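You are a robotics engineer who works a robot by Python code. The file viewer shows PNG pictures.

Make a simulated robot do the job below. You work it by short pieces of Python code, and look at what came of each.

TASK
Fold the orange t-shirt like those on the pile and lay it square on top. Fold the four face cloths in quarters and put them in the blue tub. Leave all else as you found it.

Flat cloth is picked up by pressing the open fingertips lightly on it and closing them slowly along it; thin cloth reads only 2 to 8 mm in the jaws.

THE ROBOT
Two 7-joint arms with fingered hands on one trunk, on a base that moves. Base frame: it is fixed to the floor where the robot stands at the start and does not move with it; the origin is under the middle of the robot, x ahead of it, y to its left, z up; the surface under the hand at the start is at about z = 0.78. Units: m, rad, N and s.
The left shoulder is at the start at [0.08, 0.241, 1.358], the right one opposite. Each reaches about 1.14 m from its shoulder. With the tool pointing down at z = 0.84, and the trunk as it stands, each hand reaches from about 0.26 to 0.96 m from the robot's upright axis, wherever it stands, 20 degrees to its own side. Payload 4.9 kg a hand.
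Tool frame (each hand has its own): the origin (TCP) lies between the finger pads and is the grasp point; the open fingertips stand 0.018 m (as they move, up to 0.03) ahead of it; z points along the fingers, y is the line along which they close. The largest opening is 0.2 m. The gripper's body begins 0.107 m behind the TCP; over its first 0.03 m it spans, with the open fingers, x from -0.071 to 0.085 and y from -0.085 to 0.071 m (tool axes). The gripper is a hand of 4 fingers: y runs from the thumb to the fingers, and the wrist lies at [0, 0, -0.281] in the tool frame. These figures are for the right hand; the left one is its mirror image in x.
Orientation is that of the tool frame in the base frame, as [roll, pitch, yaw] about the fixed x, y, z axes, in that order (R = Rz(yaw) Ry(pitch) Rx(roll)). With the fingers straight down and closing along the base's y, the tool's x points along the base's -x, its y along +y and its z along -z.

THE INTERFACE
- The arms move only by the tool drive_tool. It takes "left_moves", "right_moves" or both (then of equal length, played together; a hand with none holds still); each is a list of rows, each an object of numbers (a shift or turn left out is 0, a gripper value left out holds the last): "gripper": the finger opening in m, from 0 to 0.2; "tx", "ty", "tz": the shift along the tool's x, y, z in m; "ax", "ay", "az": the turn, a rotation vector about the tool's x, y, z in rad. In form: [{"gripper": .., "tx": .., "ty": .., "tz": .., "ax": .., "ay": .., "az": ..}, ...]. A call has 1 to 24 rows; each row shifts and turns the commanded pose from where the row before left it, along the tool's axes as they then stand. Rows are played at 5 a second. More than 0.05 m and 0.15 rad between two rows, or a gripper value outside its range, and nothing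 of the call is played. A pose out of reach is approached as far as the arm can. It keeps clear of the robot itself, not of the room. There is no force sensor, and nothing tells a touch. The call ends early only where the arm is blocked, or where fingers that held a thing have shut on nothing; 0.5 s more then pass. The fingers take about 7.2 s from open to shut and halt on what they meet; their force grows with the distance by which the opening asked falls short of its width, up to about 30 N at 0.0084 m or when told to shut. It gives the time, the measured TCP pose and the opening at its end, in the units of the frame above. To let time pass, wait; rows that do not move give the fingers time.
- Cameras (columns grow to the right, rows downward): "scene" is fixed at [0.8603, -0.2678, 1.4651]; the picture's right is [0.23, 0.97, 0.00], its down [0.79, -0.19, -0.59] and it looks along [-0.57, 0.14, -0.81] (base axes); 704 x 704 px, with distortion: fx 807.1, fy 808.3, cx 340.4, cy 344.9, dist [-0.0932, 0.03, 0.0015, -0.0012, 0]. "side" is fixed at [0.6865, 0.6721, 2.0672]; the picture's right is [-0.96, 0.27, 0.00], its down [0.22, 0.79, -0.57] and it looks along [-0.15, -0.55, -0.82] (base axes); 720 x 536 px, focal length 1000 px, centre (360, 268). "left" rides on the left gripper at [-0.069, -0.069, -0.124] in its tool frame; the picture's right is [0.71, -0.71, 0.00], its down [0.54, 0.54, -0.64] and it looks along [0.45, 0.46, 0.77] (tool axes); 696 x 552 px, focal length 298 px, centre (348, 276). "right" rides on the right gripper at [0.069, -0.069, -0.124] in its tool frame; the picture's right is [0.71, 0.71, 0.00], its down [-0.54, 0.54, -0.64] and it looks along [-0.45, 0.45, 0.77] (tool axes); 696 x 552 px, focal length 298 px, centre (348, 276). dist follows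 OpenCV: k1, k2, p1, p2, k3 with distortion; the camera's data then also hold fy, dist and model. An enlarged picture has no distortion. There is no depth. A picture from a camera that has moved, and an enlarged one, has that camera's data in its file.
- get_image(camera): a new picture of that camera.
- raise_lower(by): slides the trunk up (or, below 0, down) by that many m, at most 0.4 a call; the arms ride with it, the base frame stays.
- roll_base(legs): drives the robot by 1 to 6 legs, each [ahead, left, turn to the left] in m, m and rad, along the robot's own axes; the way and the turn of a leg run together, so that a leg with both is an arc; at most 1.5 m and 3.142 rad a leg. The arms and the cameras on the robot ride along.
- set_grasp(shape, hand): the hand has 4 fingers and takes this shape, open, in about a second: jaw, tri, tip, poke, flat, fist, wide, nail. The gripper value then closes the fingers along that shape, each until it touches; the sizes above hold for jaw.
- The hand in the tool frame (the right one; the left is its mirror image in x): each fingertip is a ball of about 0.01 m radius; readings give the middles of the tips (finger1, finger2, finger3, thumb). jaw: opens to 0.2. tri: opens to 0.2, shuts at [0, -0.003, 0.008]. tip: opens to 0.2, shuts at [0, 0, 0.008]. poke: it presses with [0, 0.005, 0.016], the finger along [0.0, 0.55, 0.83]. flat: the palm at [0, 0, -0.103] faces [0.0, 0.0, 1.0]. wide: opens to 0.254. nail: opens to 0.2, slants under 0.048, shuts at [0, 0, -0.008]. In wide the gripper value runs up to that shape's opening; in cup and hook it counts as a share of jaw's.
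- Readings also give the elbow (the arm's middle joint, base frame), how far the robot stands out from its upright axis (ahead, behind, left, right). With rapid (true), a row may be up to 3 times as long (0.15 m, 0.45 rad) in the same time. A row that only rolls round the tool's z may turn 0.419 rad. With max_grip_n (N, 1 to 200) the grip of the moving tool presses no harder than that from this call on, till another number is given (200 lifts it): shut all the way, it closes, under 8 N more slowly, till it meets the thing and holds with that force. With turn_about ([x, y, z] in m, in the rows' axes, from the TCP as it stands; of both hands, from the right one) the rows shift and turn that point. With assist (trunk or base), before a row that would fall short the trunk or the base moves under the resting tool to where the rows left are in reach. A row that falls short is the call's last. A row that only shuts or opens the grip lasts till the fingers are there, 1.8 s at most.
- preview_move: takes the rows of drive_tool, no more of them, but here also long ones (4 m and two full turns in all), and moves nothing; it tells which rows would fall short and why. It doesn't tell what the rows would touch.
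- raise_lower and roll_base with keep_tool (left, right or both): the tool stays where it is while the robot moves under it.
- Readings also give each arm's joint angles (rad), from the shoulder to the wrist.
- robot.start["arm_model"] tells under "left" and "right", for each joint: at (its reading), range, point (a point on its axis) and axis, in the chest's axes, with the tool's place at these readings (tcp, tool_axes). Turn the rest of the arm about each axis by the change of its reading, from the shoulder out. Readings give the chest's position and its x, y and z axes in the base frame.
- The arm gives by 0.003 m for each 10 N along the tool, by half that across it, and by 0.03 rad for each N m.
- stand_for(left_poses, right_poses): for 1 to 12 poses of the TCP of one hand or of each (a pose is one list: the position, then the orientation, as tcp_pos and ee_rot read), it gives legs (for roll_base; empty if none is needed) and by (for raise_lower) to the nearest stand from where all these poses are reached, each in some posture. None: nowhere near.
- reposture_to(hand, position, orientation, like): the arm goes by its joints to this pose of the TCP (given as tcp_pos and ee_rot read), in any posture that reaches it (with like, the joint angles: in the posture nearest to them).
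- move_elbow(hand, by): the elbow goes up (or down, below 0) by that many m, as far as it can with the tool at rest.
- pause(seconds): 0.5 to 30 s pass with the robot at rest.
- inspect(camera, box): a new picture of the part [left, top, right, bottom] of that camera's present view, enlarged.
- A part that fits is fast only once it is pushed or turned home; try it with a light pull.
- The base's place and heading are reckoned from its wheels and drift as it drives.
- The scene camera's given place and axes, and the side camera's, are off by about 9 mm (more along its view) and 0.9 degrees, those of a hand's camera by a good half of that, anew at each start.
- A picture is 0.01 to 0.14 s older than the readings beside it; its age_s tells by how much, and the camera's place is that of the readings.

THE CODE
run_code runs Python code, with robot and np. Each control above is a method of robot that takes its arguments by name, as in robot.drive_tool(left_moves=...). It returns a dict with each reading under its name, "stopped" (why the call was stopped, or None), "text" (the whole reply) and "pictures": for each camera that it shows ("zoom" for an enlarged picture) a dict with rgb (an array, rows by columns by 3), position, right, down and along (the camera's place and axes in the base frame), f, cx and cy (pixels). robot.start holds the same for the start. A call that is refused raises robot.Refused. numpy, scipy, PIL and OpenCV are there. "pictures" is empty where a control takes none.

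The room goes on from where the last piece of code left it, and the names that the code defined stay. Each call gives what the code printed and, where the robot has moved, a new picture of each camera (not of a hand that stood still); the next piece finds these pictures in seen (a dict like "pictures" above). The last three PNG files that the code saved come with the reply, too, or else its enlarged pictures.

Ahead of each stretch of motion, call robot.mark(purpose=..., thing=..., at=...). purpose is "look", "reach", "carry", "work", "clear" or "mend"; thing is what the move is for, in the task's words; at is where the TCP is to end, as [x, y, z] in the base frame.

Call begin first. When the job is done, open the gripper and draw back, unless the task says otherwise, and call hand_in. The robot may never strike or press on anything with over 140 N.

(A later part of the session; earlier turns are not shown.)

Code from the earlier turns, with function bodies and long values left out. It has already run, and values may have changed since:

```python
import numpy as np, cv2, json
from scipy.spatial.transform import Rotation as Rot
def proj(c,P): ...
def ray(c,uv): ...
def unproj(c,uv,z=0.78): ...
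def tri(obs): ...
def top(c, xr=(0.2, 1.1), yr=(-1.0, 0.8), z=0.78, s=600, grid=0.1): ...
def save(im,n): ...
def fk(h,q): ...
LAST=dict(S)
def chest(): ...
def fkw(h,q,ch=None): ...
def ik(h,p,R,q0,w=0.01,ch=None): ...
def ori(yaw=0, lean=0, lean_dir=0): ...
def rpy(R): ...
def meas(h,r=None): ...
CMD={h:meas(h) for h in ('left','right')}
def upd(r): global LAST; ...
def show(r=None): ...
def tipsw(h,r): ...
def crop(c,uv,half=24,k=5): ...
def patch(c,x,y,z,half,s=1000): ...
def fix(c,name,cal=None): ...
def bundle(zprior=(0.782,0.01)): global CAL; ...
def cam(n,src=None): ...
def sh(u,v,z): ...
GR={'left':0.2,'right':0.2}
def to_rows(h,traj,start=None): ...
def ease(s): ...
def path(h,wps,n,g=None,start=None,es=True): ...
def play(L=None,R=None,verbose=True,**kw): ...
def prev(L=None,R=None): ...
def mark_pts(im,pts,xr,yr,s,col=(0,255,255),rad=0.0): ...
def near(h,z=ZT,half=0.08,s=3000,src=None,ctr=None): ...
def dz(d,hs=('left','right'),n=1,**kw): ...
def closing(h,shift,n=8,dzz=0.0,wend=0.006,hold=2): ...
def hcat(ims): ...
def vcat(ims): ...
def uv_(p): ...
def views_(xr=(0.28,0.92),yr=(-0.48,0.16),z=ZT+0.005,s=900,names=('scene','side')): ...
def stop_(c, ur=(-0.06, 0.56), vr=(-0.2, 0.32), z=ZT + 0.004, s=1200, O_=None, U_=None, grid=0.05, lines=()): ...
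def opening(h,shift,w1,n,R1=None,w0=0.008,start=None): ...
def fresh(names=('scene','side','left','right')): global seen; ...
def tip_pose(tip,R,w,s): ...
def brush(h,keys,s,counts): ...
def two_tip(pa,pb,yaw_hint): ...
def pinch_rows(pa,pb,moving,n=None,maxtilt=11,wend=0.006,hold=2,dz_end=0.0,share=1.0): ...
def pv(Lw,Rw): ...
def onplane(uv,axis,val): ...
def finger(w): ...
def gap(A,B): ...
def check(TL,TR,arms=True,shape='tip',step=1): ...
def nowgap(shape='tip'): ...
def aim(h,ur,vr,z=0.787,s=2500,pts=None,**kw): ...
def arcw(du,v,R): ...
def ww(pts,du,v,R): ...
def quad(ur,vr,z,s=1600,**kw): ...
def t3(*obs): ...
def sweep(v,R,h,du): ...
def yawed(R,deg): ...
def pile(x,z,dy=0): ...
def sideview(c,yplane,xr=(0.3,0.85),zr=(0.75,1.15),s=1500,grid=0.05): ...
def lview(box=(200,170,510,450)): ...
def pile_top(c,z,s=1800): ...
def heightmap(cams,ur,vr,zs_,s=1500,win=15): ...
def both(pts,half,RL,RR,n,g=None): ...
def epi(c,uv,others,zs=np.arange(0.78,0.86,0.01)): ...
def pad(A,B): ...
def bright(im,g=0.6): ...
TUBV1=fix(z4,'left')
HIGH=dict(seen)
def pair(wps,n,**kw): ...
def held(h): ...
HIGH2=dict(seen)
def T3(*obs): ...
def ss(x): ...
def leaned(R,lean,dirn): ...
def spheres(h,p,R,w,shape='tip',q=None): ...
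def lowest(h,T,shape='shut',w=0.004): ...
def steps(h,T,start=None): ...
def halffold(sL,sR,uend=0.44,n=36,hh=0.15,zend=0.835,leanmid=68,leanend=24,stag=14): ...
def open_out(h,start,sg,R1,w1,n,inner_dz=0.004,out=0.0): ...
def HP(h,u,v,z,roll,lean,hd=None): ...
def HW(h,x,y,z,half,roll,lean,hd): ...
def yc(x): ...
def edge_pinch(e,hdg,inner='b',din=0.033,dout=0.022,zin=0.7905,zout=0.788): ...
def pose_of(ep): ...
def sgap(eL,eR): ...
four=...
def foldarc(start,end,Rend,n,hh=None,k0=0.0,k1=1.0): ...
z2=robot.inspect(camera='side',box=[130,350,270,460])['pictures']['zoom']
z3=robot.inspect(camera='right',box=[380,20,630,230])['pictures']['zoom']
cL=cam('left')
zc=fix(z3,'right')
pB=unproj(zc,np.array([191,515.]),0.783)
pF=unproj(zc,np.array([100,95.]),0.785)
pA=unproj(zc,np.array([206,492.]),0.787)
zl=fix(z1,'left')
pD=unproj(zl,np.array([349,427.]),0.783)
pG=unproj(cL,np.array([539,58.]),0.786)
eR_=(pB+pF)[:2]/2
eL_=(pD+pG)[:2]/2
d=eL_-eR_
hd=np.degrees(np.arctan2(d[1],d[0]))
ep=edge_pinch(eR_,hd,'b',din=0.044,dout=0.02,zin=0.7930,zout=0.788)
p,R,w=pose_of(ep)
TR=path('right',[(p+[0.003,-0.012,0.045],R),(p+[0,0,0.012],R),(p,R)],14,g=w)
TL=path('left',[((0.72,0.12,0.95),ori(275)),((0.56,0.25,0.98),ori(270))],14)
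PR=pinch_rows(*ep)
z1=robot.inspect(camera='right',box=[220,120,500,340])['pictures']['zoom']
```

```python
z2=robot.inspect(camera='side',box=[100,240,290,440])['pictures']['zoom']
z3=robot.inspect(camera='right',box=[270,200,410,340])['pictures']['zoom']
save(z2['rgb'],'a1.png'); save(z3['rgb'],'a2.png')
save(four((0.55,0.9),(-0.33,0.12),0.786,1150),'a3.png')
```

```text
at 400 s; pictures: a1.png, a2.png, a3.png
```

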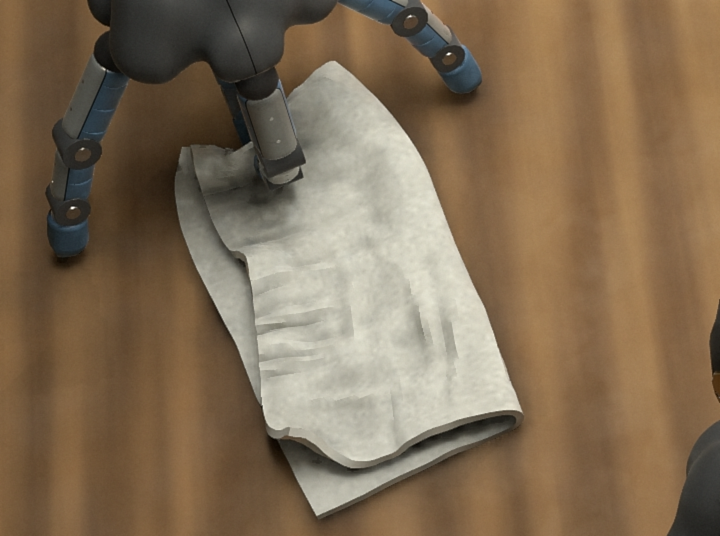

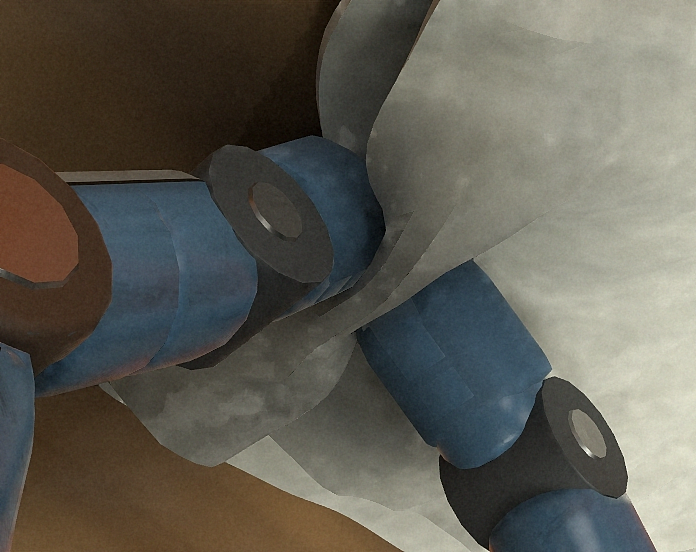

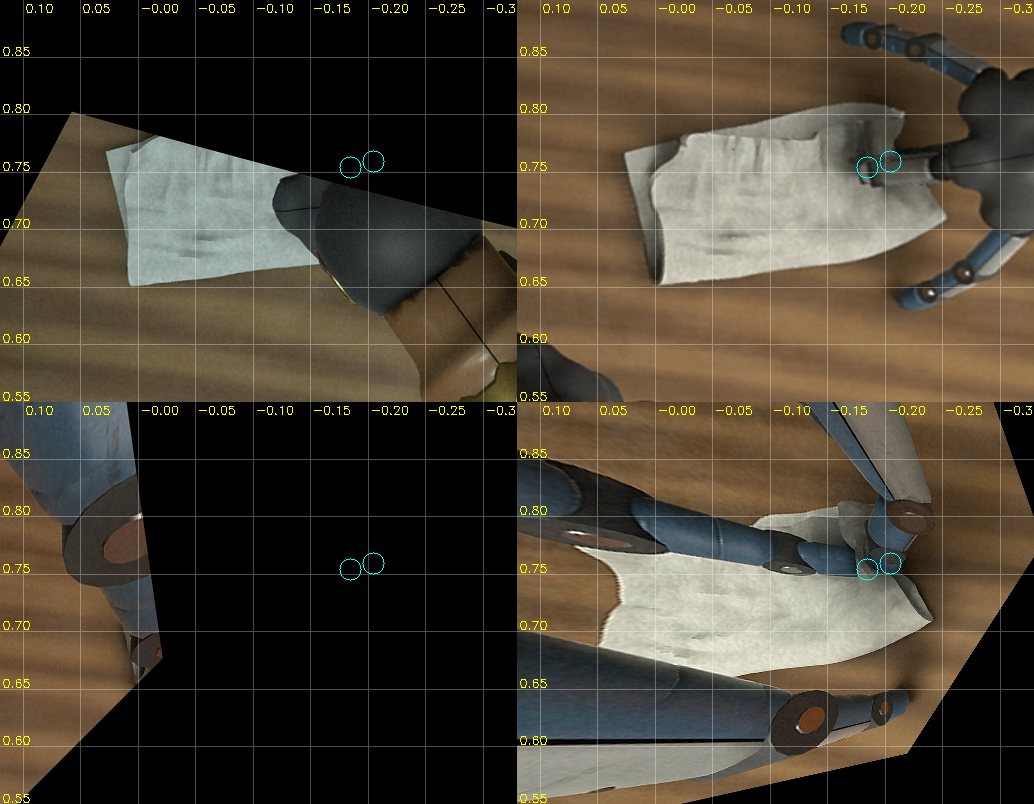

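```python
p0,R0=CMD['right']; eL_=np.array([0.709,0.0155]); d=eL_-p0[:2]; L_=np.linalg.norm(d); d/=L_; hd=np.degrees(np.arctan2(d[1],d[0])); print(hd,L_,p0)
Ry=ori(hd-90); Re=leaned(Ry,15,hd+180)
end=np.r_[eL_-0.034*d,0.815]
TR=foldarc((p0,R0),end,Re,14,hh=0.072,k0=0.15,k1=0.8)
print(steps('right',TR)); print([t[0].round(3).tolist() for t in TR]); print(lowest('right',TR))
g=check(None,TR,shape='shut',step=3); r=prev(None,TR)
if g>15 and 'every row' in r['text']:
    robot.mark(purpose='work',thing='white face cloth',at=end.round(3).tolist())
    play(None,TR); fresh()
    save(four((0.55,0.9),(-0.25,0.12),0.79,1350),'a1.png')
    save(robot.inspect(camera='side',box=[110,280,310,450])['pictures']['zoom']['rgb'],'a2.png')
```

```text
102.68785220059873 0.21354550010591394 [ 0.7559 -0.1928  0.7983]
(np.float64(0.026), np.float64(0.096))
[[0.756, -0.192, 0.807], [0.755, -0.189, 0.82], [0.754, -0.182, 0.835], [0.751, -0.17, 0.85], [0.747, -0.153, 0.864], [0.742, -0.13, 0.874], [0.736, -0.105, 0.879], [0.731, -0.08, 0.877], [0.726, -0.058, 0.87], [0.722, -0.04, 0.859], [0.719, -0.028, 0.846], [0.717, -0.021, 0.834], [0.717, -0.018, 0.823], [0.716, -0.018, 0.815]]
[0.787, 0.799, 0.814, 0.83, 0.844, 0.855, 0.859, 0.857, 0.849, 0.838, 0.825, 0.812, 0.801, 0.794]
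gaps mm [314, 288, 201, 120, 104, 105] q {'left': array([ 1.0212,  1.5024, -1.763 ,  2.1328,  1.4084, -1.4469,  1.1286]), 'right': array([ 0.1543,  1.4245, -2.0214,  1.2904,  1.3922, -1.3156, -0.5612])}
every row is in reach
right fingertips at the last pose, as now bent (base frame): [[0.603, -0.045, 0.809], [0.715, -0.011, 0.81], [0.83, 0.006, 0.809], [0.719, -0.032, 0.813]]
t 404.0 stopped None
left [0.56   0.2513 0.9799] err [-0.   1.3 -0.1] rot [0.1 0.2 0.1] grip 0.0431 q [1.028, 1.504, -1.763, 2.138, 1.41, -1.449, 1.127]
right [ 0.7166 -0.018   0.8149] err [ 0.1 -0.3 -0.1] rot [-0.1  0.1  0. ] grip 0.0149 q [0.148, 1.44, -2.039, 1.297, 1.408, -1.306, -0.553]
right tips [[0.1167, -0.001, 0.005], [0.0008, 0.0067, 0.0032], [-0.116, 0.0, 0.0062], [-0.0003, -0.0131, 0.0066]]
at 404 s; pictures: scene, right, side, a1.png, a2.png
```

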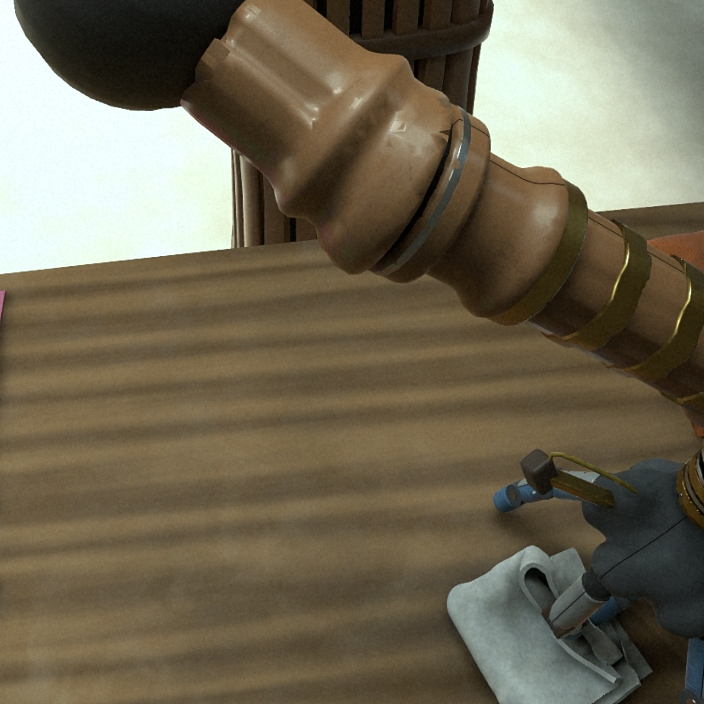

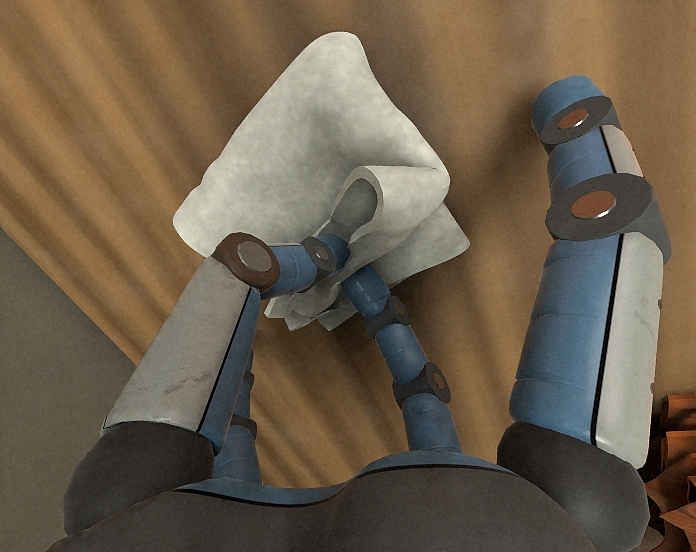

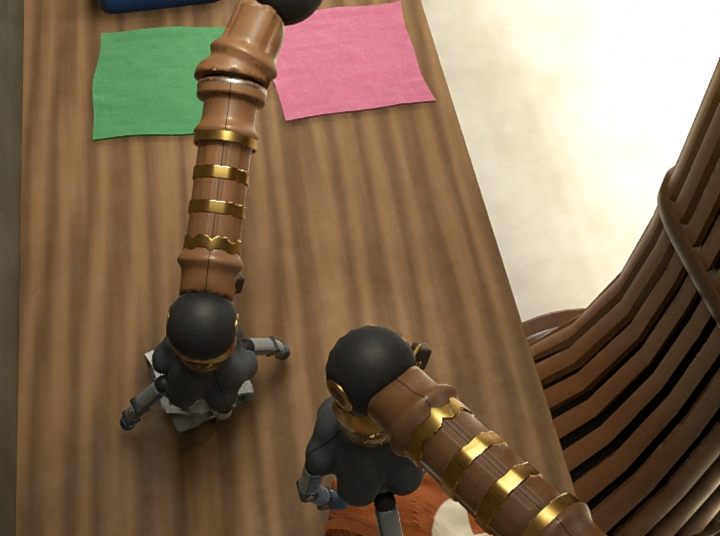

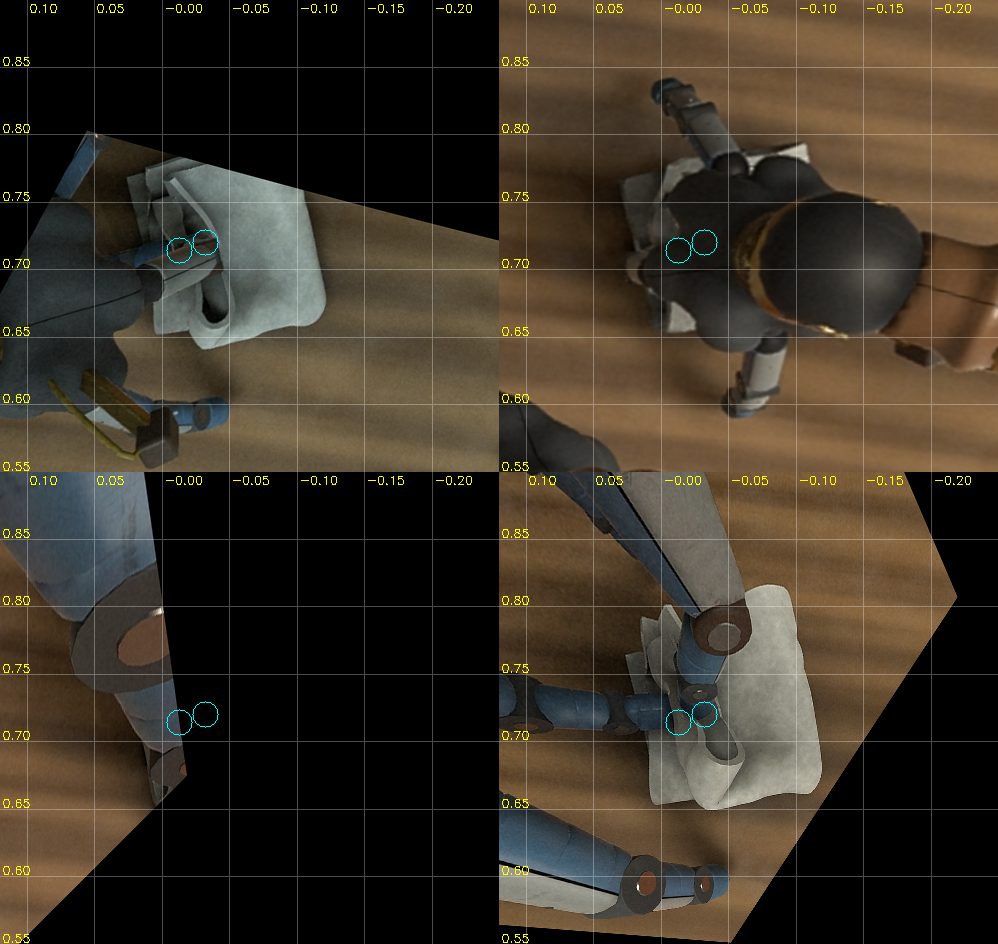

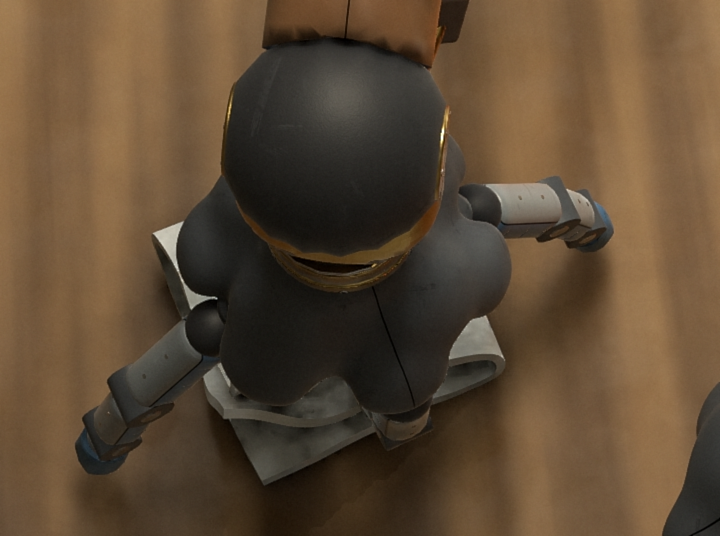

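```python
def desc(x):
    if isinstance(x,dict): return {k:(desc(v) if isinstance(v,dict) and 'rgb' not in v else ('pic' if isinstance(v,dict) else type(v).__name__)) for k,v in x.items()}
    return type(x)
print(desc(TUBV1)); print(desc(HIGH)); print(desc(HIGH2))
ims=[]
for V_ in (TUBV1,HIGH,HIGH2):
    c=V_ if 'rgb' in V_ else V_['right']
    print(c['position']); ims.append(c['rgb'])
save(hcat(ims[:2]),'a1.png'); save(ims[2],'a2.png')
```

```text
{'position': 'ndarray', 'right': 'ndarray', 'down': 'ndarray', 'along': 'ndarray', 'f': 'float', 'cx': 'float', 'cy': 'float', 'age_s': 'float', 'rgb': 'ndarray'}
{'scene': 'pic', 'right': 'pic', 'left': 'pic', 'side': 'pic'}
{'scene': 'pic', 'right': 'pic', 'left': 'pic', 'side': 'pic'}
[0.4224 0.0446 1.4657]
[ 0.2911 -0.3594  1.4522]
[ 0.8538 -0.0261  1.4271]
at 404 s; pictures: a1.png, a2.png
```

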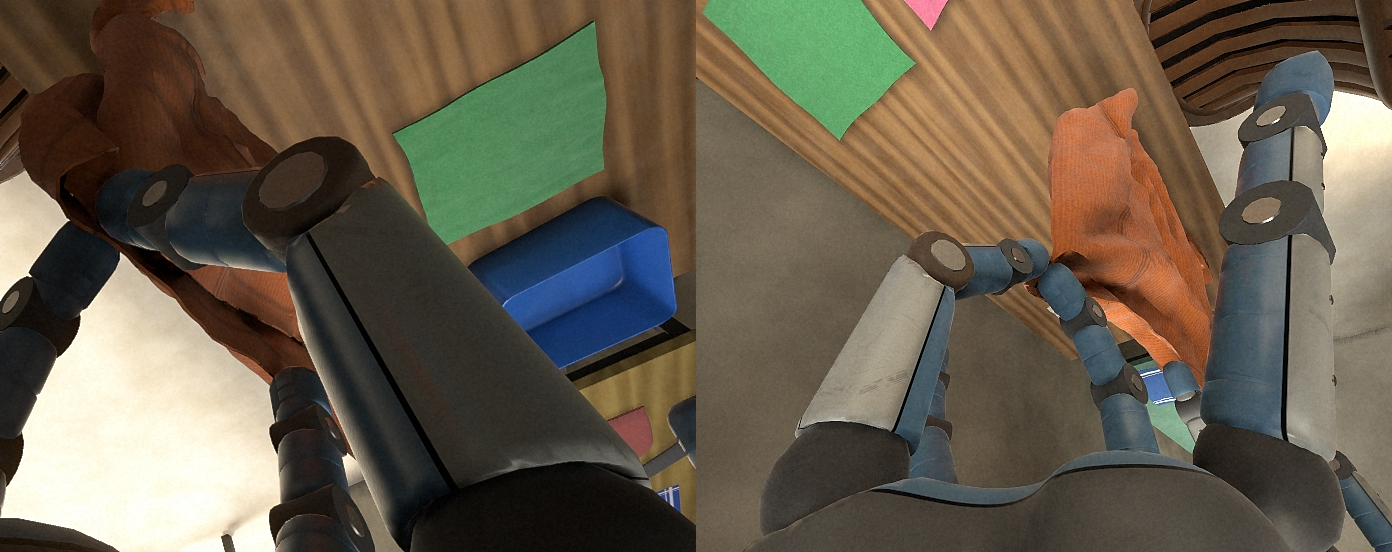

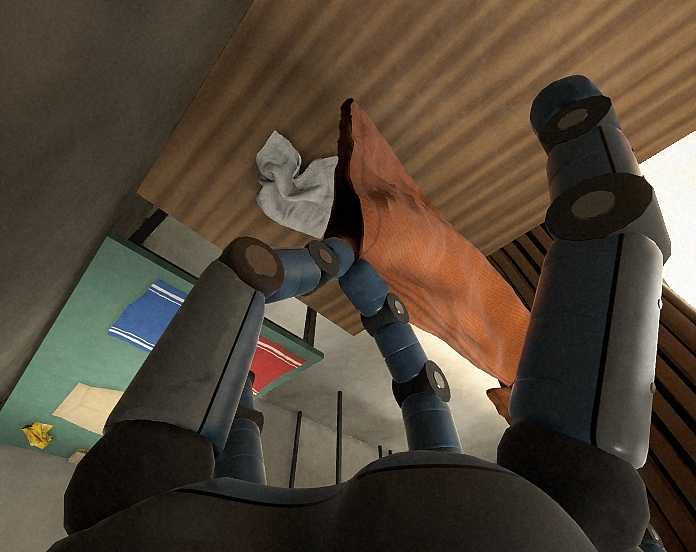

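```python
c=TUBV1
try: c=fix(TUBV1,'right')
except Exception as e: print(e)
im=cv2.resize(c['rgb'][170:400,440:696],None,fx=4,fy=4,interpolation=cv2.INTER_CUBIC); save(bright(im) if False else im,'a1.png')
print('foot',unproj(c,np.array([603,197.]),0.78).round(3),unproj(c,np.array([470,263.]),0.78).round(3))
for z in (0.86,0.88,0.90,0.92):
    print(z,[unproj(c,np.array(u,float),z)[:2].round(3).tolist() for u in [(655,225),(667,235),(676,305),(665,320),(503,303),(560,370)]])
print('inner floor',[unproj(c,np.array(u,float),0.784)[:2].round(3).tolist() for u in [(622,283),(527,331)]])
save(hcat([top(c,(0.4,1.0),(-1.25,-0.7),z,900,0.05) for z in (0.78,0.89)]),'a2.png')
save(robot.inspect(camera='side',box=[80,0,260,60])['pictures']['zoom']['rgb'],'a3.png')
```

```text
foot [ 0.762 -0.872  0.78 ] [ 0.551 -0.843  0.78 ]
0.86 [[0.769, -0.885], [0.78, -0.924], [0.763, -1.122], [0.741, -1.152], [0.545, -0.873], [0.564, -1.151]]
0.88 [[0.758, -0.855], [0.768, -0.891], [0.752, -1.084], [0.731, -1.113], [0.541, -0.843], [0.559, -1.112]]
0.9 [[0.747, -0.824], [0.756, -0.859], [0.741, -1.045], [0.721, -1.073], [0.537, -0.812], [0.555, -1.072]]
0.92 [[0.736, -0.793], [0.745, -0.827], [0.73, -1.006], [0.71, -1.033], [0.533, -0.782], [0.55, -1.033]]
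inner floor [[0.739, -1.114], [0.568, -1.11]]
at 404 s; pictures: a1.png, a2.png, a3.png
```

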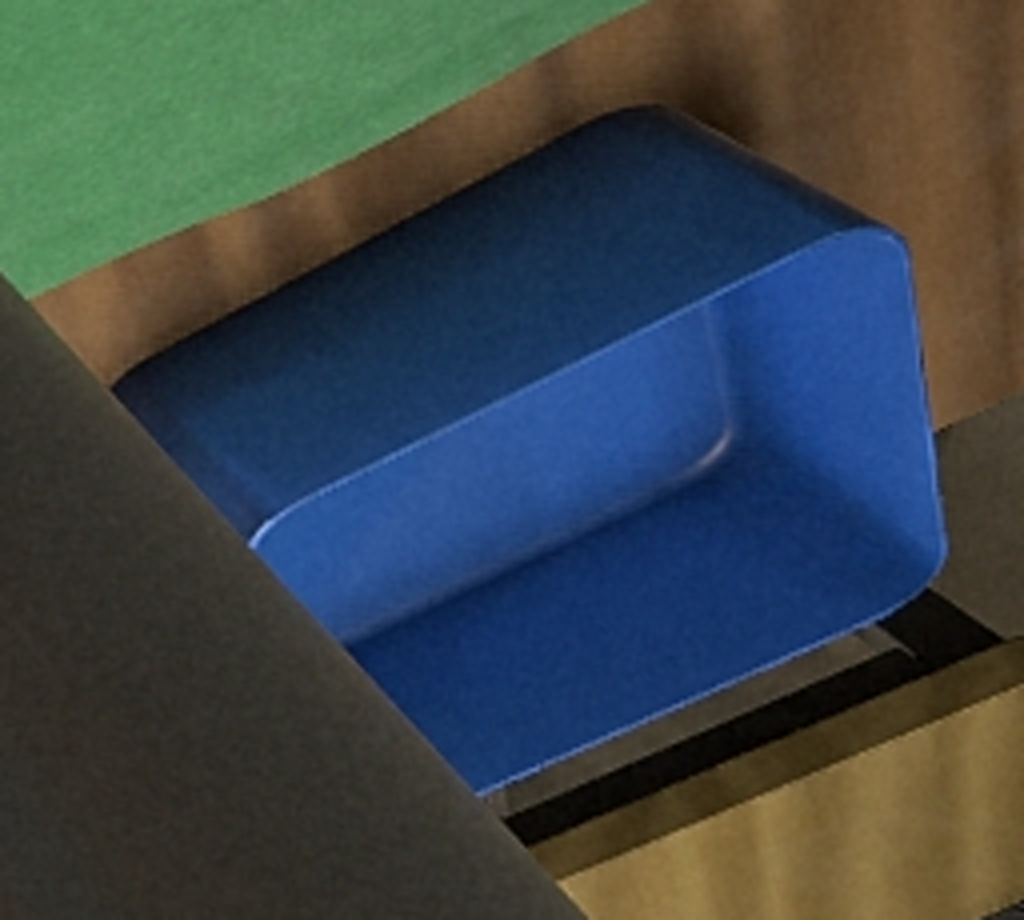

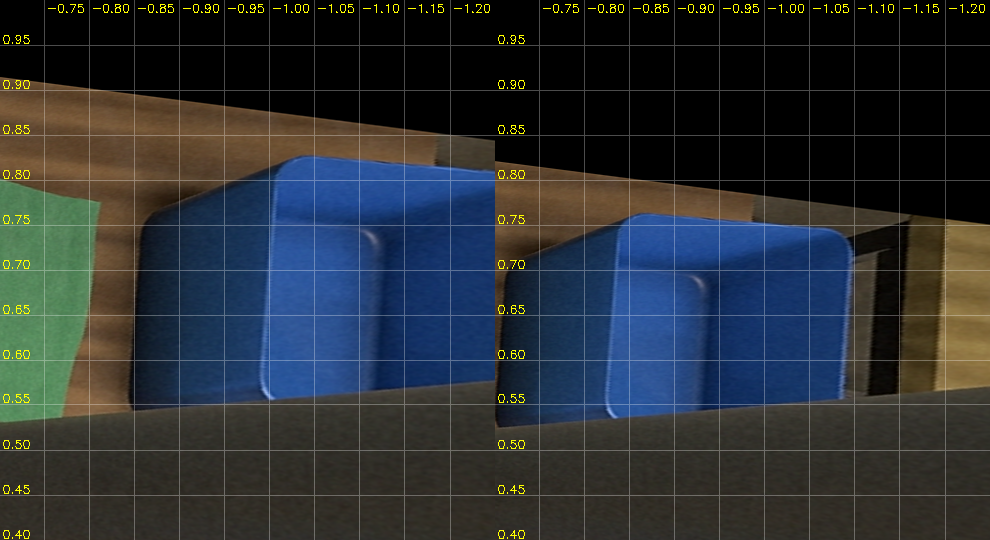

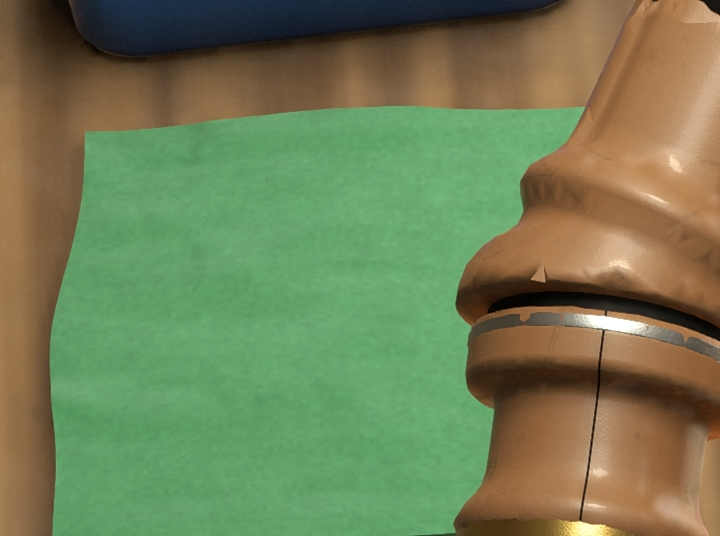

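```python
p0,R0=CMD['right']; t0=p0+R0@np.array([0,-0.012,0.008]); d3=np.r_[d,0]; print(t0)
def at(t,z): return np.r_[t[:2],z]
TR=brush('right',[(at(t0+0.004*d3,0.808),leaned(Ry,6,hd+180),0.032),(at(t0+0.046*d3,0.806),Ry,0.045),(at(t0+0.052*d3,0.835),Ry,0.055),(at(t0+0.0*d3,0.885),Ry,0.07)],-1,[5,4,2,4])
print(steps('right',TR)); print(lowest('right',TR,'tip',0.04))
g=check(None,TR,step=2); r=prev(None,TR)
if g>15 and 'every row' in r['text']:
    robot.mark(purpose='work',thing='white face cloth',at=TR[8][0].round(3).tolist())
    play(None,TR); fresh()
    save(four((0.55,0.9),(-0.25,0.12),0.79,1350),'a1.png')
    save(robot.inspect(camera='scene',box=[430,500,704,704])['pictures']['zoom']['rgb'],'a2.png')
```

```text
[ 0.7195 -0.031   0.8104]
(np.float64(0.023), np.float64(0.031))
[0.792, 0.792, 0.792, 0.792, 0.792, 0.793, 0.793, 0.794, 0.796, 0.807, 0.825, 0.838, 0.851, 0.863, 0.875]
gaps mm [102, 102, 101, 91, 80, 68, 73, 96] q {'left': array([ 1.0207,  1.504 , -1.7598,  2.1351,  1.4106, -1.4493,  1.1308]), 'right': array([ 0.2956,  1.4891, -1.8868,  1.442 ,  1.5274, -1.2452, -0.6257])}
every row is in reach
right fingertips at the last pose, as now bent (base frame): [[0.596, -0.013, 0.887], [0.708, 0.019, 0.89], [0.823, 0.038, 0.887], [0.712, 0.0, 0.887]]
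t 407.5 stopped None
left [0.5598 0.2511 0.9797] err [-0.2  1.1 -0.3] rot [0.1 0.2 0.1] grip 0.0431 q [1.028, 1.503, -1.766, 2.136, 1.407, -1.447, 1.127]
right [0.7097 0.0126 0.893 ] err [ 0.1 -0.3  0. ] rot [0.1 0.1 0. ] grip 0.0716 q [0.293, 1.491, -1.892, 1.443, 1.529, -1.239, -0.621]
right tips [[0.1454, 0.0007, -0.0124], [-0.0006, 0.0454, 0.0087], [-0.1462, 0.0006, -0.013], [-0.0002, -0.0453, 0.0084]]
at 407 s; pictures: scene, right, side, a1.png, a2.png
```

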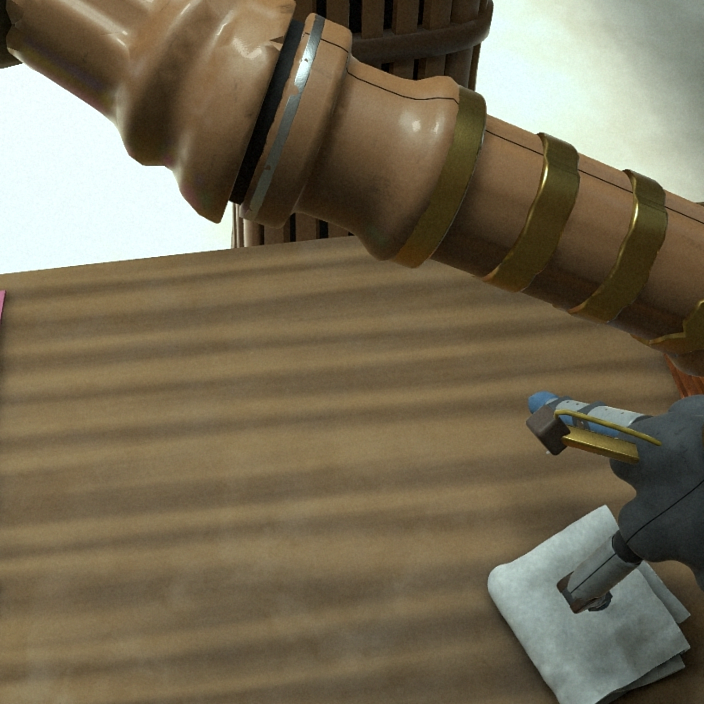

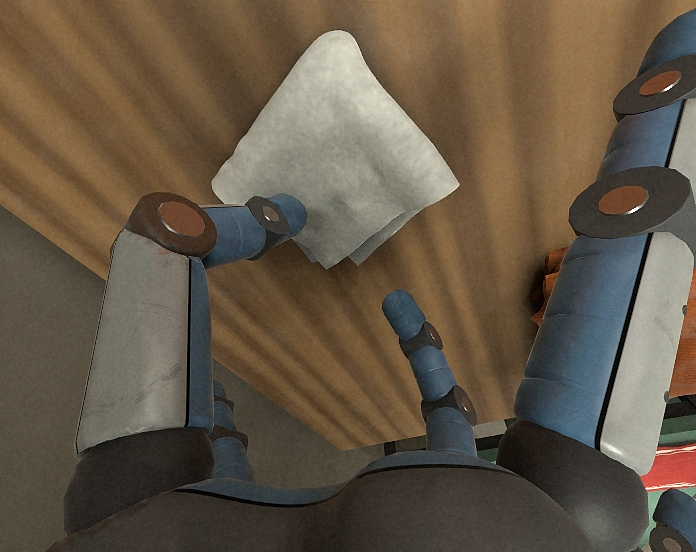

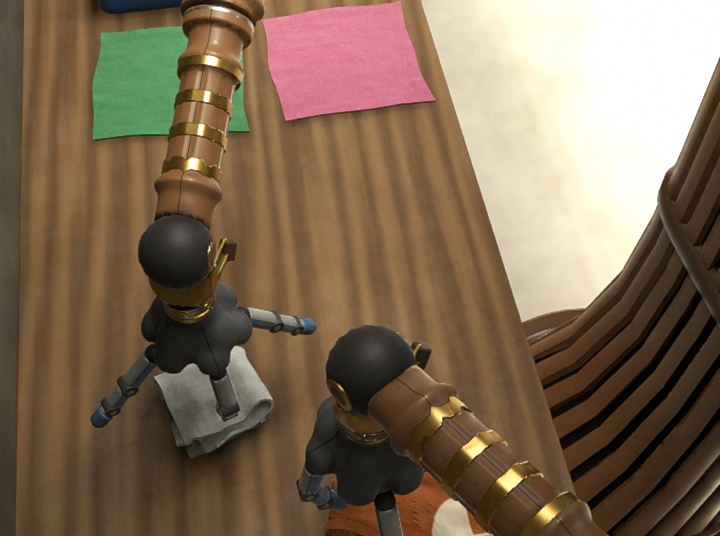

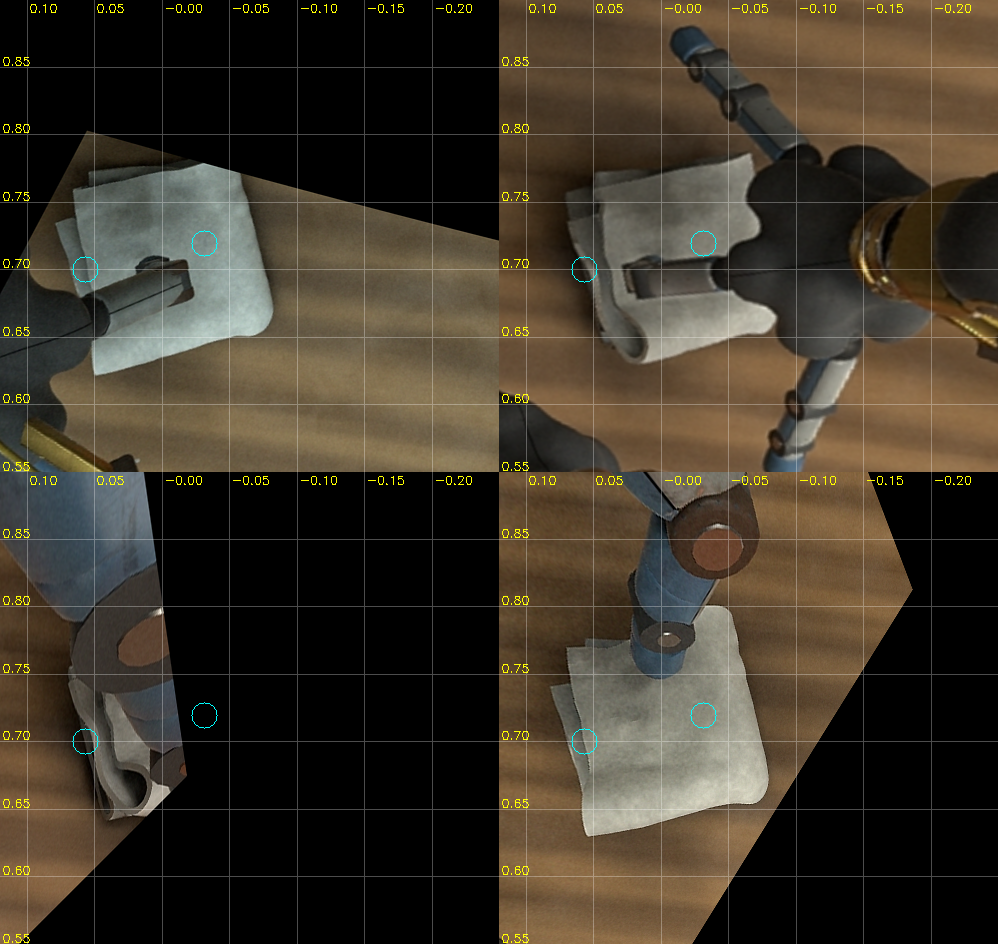

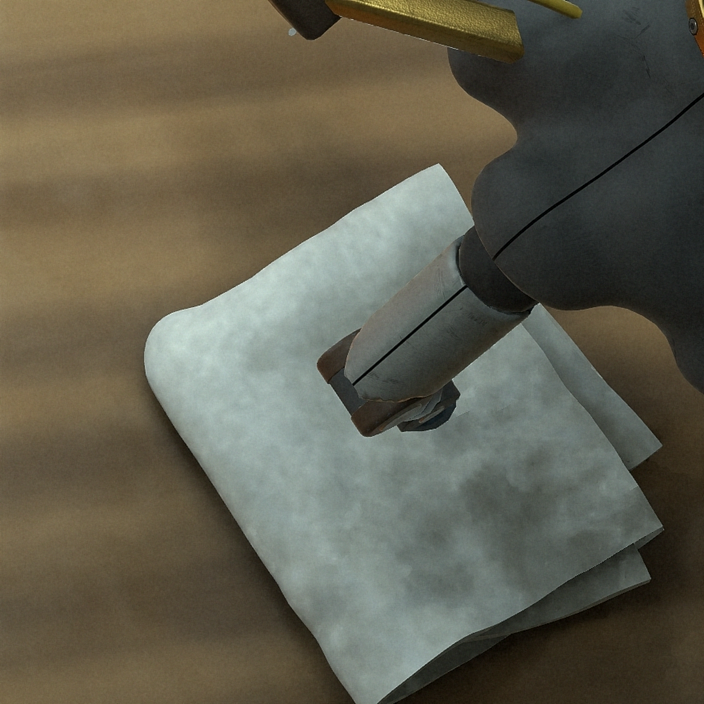

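```python
zs=robot.inspect(camera='side',box=[140,335,300,465])['pictures']['zoom']; save(zs['rgb'],'a1.png')
zl=robot.inspect(camera='left',box=[0,0,200,170])['pictures']['zoom']; save(zl['rgb'],'a2.png')
zr=robot.inspect(camera='right',box=[190,20,490,280])['pictures']['zoom']; save(zr['rgb'],'a3.png')
```

```text
at 407 s; pictures: a1.png, a2.png, a3.png
```

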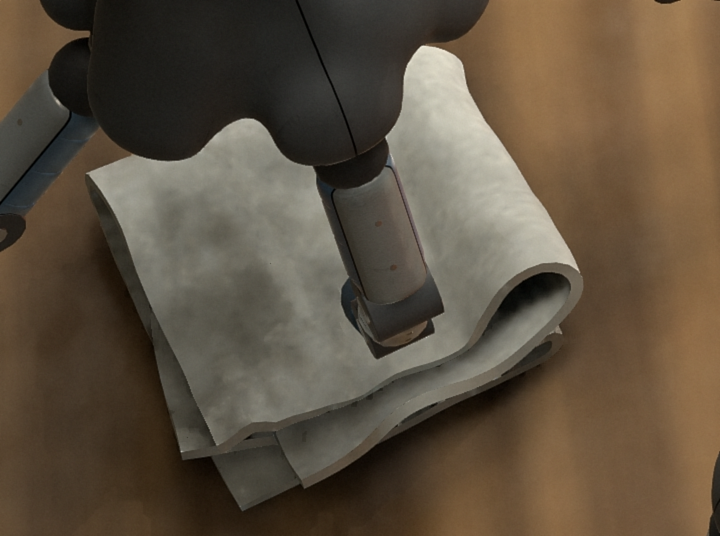

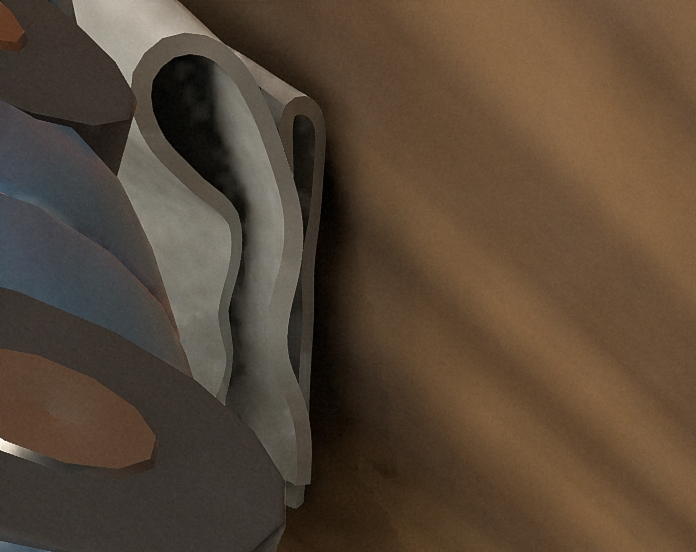

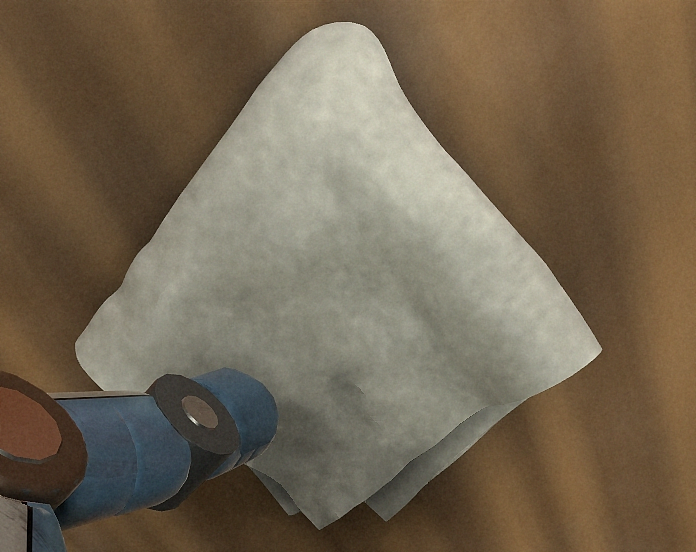

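```python
S_=fix(zs,'side'); R_=fix(zr,'right'); L_=fix(zl,'left')
zc=robot.inspect(camera='scene',box=[430,500,704,704])['pictures']['zoom']; C_=fix(zc,'scene')
print('L4 far corner'); a=T3((S_,(218,446)),(R_,(321,528)),(C_,(662,528)))
print('L3 far corner'); a=T3((S_,(303,486)),(R_,(386,520)),(C_,(661,446)))
print('L2 far corner'); a=T3((S_,(182,456)),(R_,(292,515)),(C_,(650,580)))
print('L1 far corner',unproj(S_,np.array([242,510.]),0.781).round(3))
print('L1 near corner',unproj(S_,np.array([560,345.]),0.783).round(3), unproj(L_,np.array([322,125.]),0.782).round(3))
print('tube top'); a=T3((S_,(560,263)),(L_,(135,80)))
print('L3 mid edge'); print(unproj(S_,np.array([420,405.]),0.795).round(3))
print('spine far'); a=T3((S_,(88,175)),(R_,(78,345)))
print('spine near'); a=T3((S_,(445,48)),(R_,(345,24)),(C_,(150,340)))
print({k:v for k,v in LAST.items() if 'stand' in k or 'out' in k or 'base' in k or 'chest' in k})
print(list(LAST.keys()))
```

```text
L4 far corner
[0.7599 0.0571 0.8082] uv [ 0.7599 -0.0571] [array([-3.6,  3. ]), array([-2.8, -1.1]), array([-1.6, -7.1])]
L3 far corner
[0.736  0.0738 0.8004] uv [ 0.736  -0.0738] [array([-4. ,  0.9]), array([-0. , -1.8]), array([ 0.5, -3.6])]
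L2 far corner
[0.7723 0.0515 0.7963] uv [ 0.7723 -0.0515] [array([-2.8,  2.3]), array([-2.7, -1.7]), array([ 0.2, -6.1])]
L1 far corner [0.756 0.068 0.781]
L1 near corner [0.642 0.038 0.783] [0.65  0.04  0.782]
tube top
[0.6381 0.0399 0.8463] uv [ 0.6381 -0.0399] [array([-0.3, -1. ]), array([2.2, 1.4])]
L3 mid edge
[0.692 0.053 0.795]
spine far
[ 0.7838 -0.0531  0.8088] uv [0.7838 0.0531] [array([1.3, 0.9]), array([-1.7,  0.2])]
spine near
[ 0.6592 -0.0771  0.7953] uv [0.6592 0.0771] [array([-5.5,  4.2]), array([-0.3, -9.3]), array([ 1.4, -4.4])]
{'stands out': [0.87, 0.3, 0.68, 0.42], 'chest position': [0.0034, 0.0008, 1.3596], 'chest axes': [[1.0, 0.0001, -0.0025], [-0.0001, 1.0, -0.0006], [0.0025, 0.0006, 1.0]], "left joints allow a turn about the tool's z of": [4.014, -1.92], "right joints allow a turn about the tool's z of": [3.665, -2.269], 'left hand out of reach, approached as far as the arm can': 'row 10 (row 10: joint 4 at its end (1 is at the shoulder); short by 0.041 m and 0.0 rad)', 'right hand out of reach, approached as far as the arm can': 'row 9 (row 9: joint 4 at its end (1 is at the shoulder); short by 0.009 m and 0.017 rad)'}
['stopped', 'text', 'clock', 'left_tcp_pos', 'left_ee_rot', 'left_grip_width', 'left_shape', 'left_fingertips', 'left_joint angles', 'left_elbow', 'right_tcp_pos', 'right_ee_rot', 'right_grip_width', 'right_shape', 'right_fingertips', 'right_joint angles', 'right_elbow', 'trunk travel left (down, up)', 'robot x, y, heading', 'stands out', 'chest position', 'chest axes', 'pictures', 'arm_model', "left joints allow a turn about the tool's z of", "right joints allow a turn about the tool's z of", 'left hand out of reach, approached as far as the arm can', 'right hand out of reach, approached as far as the arm can', 'stopped in row 15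 (right hand)']
at 407 s; pictures: 588_zoom.png
```

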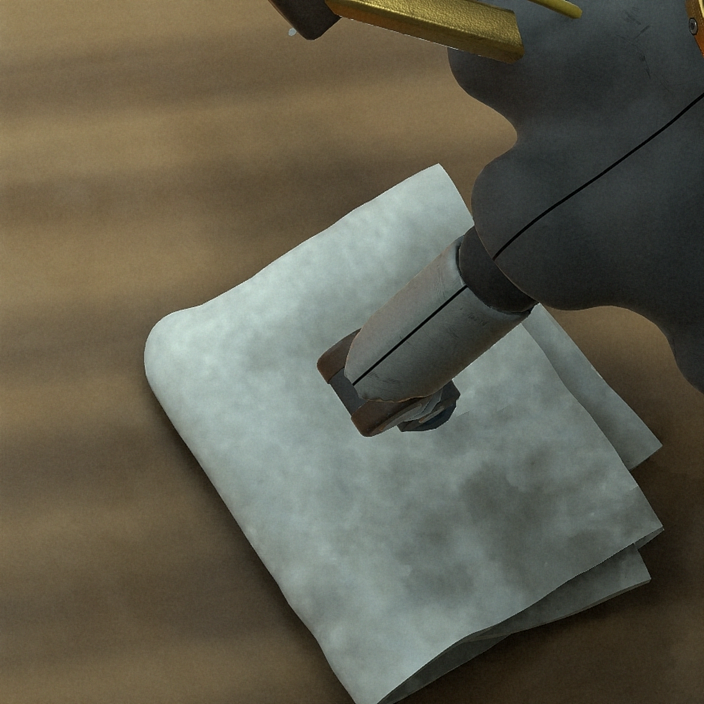

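```python
def Rz_(a): return Rot.from_euler('z',a,degrees=True).as_matrix()
def quad_pose(pi_,po,th=45):
    p,R,_=two_tip(pi_,po,0); return p,R@Rz_(th),np.sqrt(2)*np.linalg.norm(np.array(po)-pi_)-0.02
def quad_rows(pi_,po,th=45,maxtilt=11,wend=0.011,hold=2):
    pi_=np.array(pi_,float); po=np.array(po,float); dd=po-pi_; dh=np.linalg.norm(dd[:2]); e=np.r_[dd[:2]/dh,0]
    w0=quad_pose(pi_,po,th)[2]; n=int(np.ceil(w0/0.0055)); out=[]
    for i in range(1,n+1):
        w=w0*(1-i/n); D=(max(w,wend)+0.02)/np.sqrt(2); m=D*np.sin(np.radians(maxtilt)); dz=np.clip(dd[2],-m,m); h=np.sqrt(D*D-dz*dz)
        b_=pi_+e*h; b_[2]=po[2]; a_=pi_.copy(); a_[2]=po[2]-dz
        p,R,_=quad_pose(a_,b_,th); out.append((p,R,w))
    return out+[out[-1]]*hold
def hv(a): return np.array([np.cos(np.radians(a)),np.sin(np.radians(a))])
e=np.array([0.697,0.0525]); hin=-75.0
pi_=np.r_[e+0.040*hv(hin),0.7985]; po=np.r_[e-0.023*hv(hin),0.7885]
p,R,w=quad_pose(pi_,po); print(p,w,np.degrees(np.arctan2(R[1,1],R[0,1]))-90)
robot.mark(purpose='reach',thing='white face cloth',at=p.round(3).tolist())
upd(robot.set_grasp(shape='jaw',hand='right')); GR['right']=0.2; show(); print(LAST['right_fingertips'])
n=int(np.ceil((0.2-w)/0.0055))
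TR=path('right',[(p+[0,0,0.055],R)],n-3,g=w)
TR=path('right',[(p+[0,0,0.06],R),(p+[0,0,0.045],R)],n,g=w)
print(len(TR),steps('right',TR)); r=prev(None,TR)
if 'every row' in r['text']:
    play(None,TR); fresh()
    save(four((0.55,0.9),(-0.2,0.17),0.79,1350),'a1.png')
```

```text
[0.6989 0.0455 0.8014] 0.07021086409075132 -30.35641488939563
t 408.4 stopped None
left [0.5599 0.2512 0.9798] err [-0.1  1.2 -0.2] rot [0.1 0.2 0.1] grip 0.0431 q [1.028, 1.503, -1.766, 2.138, 1.407, -1.447, 1.127]
right [0.7095 0.0126 0.8932] err [-0.1 -0.3  0.2] rot [-0.   0.1  0. ] grip 0.191 q [0.291, 1.491, -1.894, 1.443, 1.529, -1.241, -0.62]
[[0.112, -0.0004, 0.0084], [0.001, 0.1083, 0.0093], [-0.1108, 0.0, 0.0079], [0.0002, -0.1088, 0.0093]]
24 (np.float64(0.007), np.float64(0.044))
every row is in reach
right fingertips at the last pose, as now bent (base frame): [[0.604, 0.099, 0.827], [0.754, 0.138, 0.827], [0.794, -0.01, 0.851], [0.644, -0.05, 0.851]]
t 413.8 stopped None
left [0.5598 0.2514 0.9797] err [-0.2  1.4 -0.3] rot [0.1 0.2 0.1] grip 0.0431 q [1.028, 1.504, -1.763, 2.138, 1.408, -1.447, 1.129]
right [0.699  0.0449 0.8469] err [ 0.1 -0.6  0.5] rot [0.3 0.2 0.1] grip 0.0691 q [0.131, 1.447, -1.951, 1.339, 1.443, -1.3, 0.22]
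right tips [[0.0406, 0.0001, 0.0054], [-0.0002, 0.0407, 0.0062], [-0.0439, 0.0, 0.0073], [0.0004, -0.042, 0.0075]]
at 414 s; pictures: scene, right, side, a1.png
```

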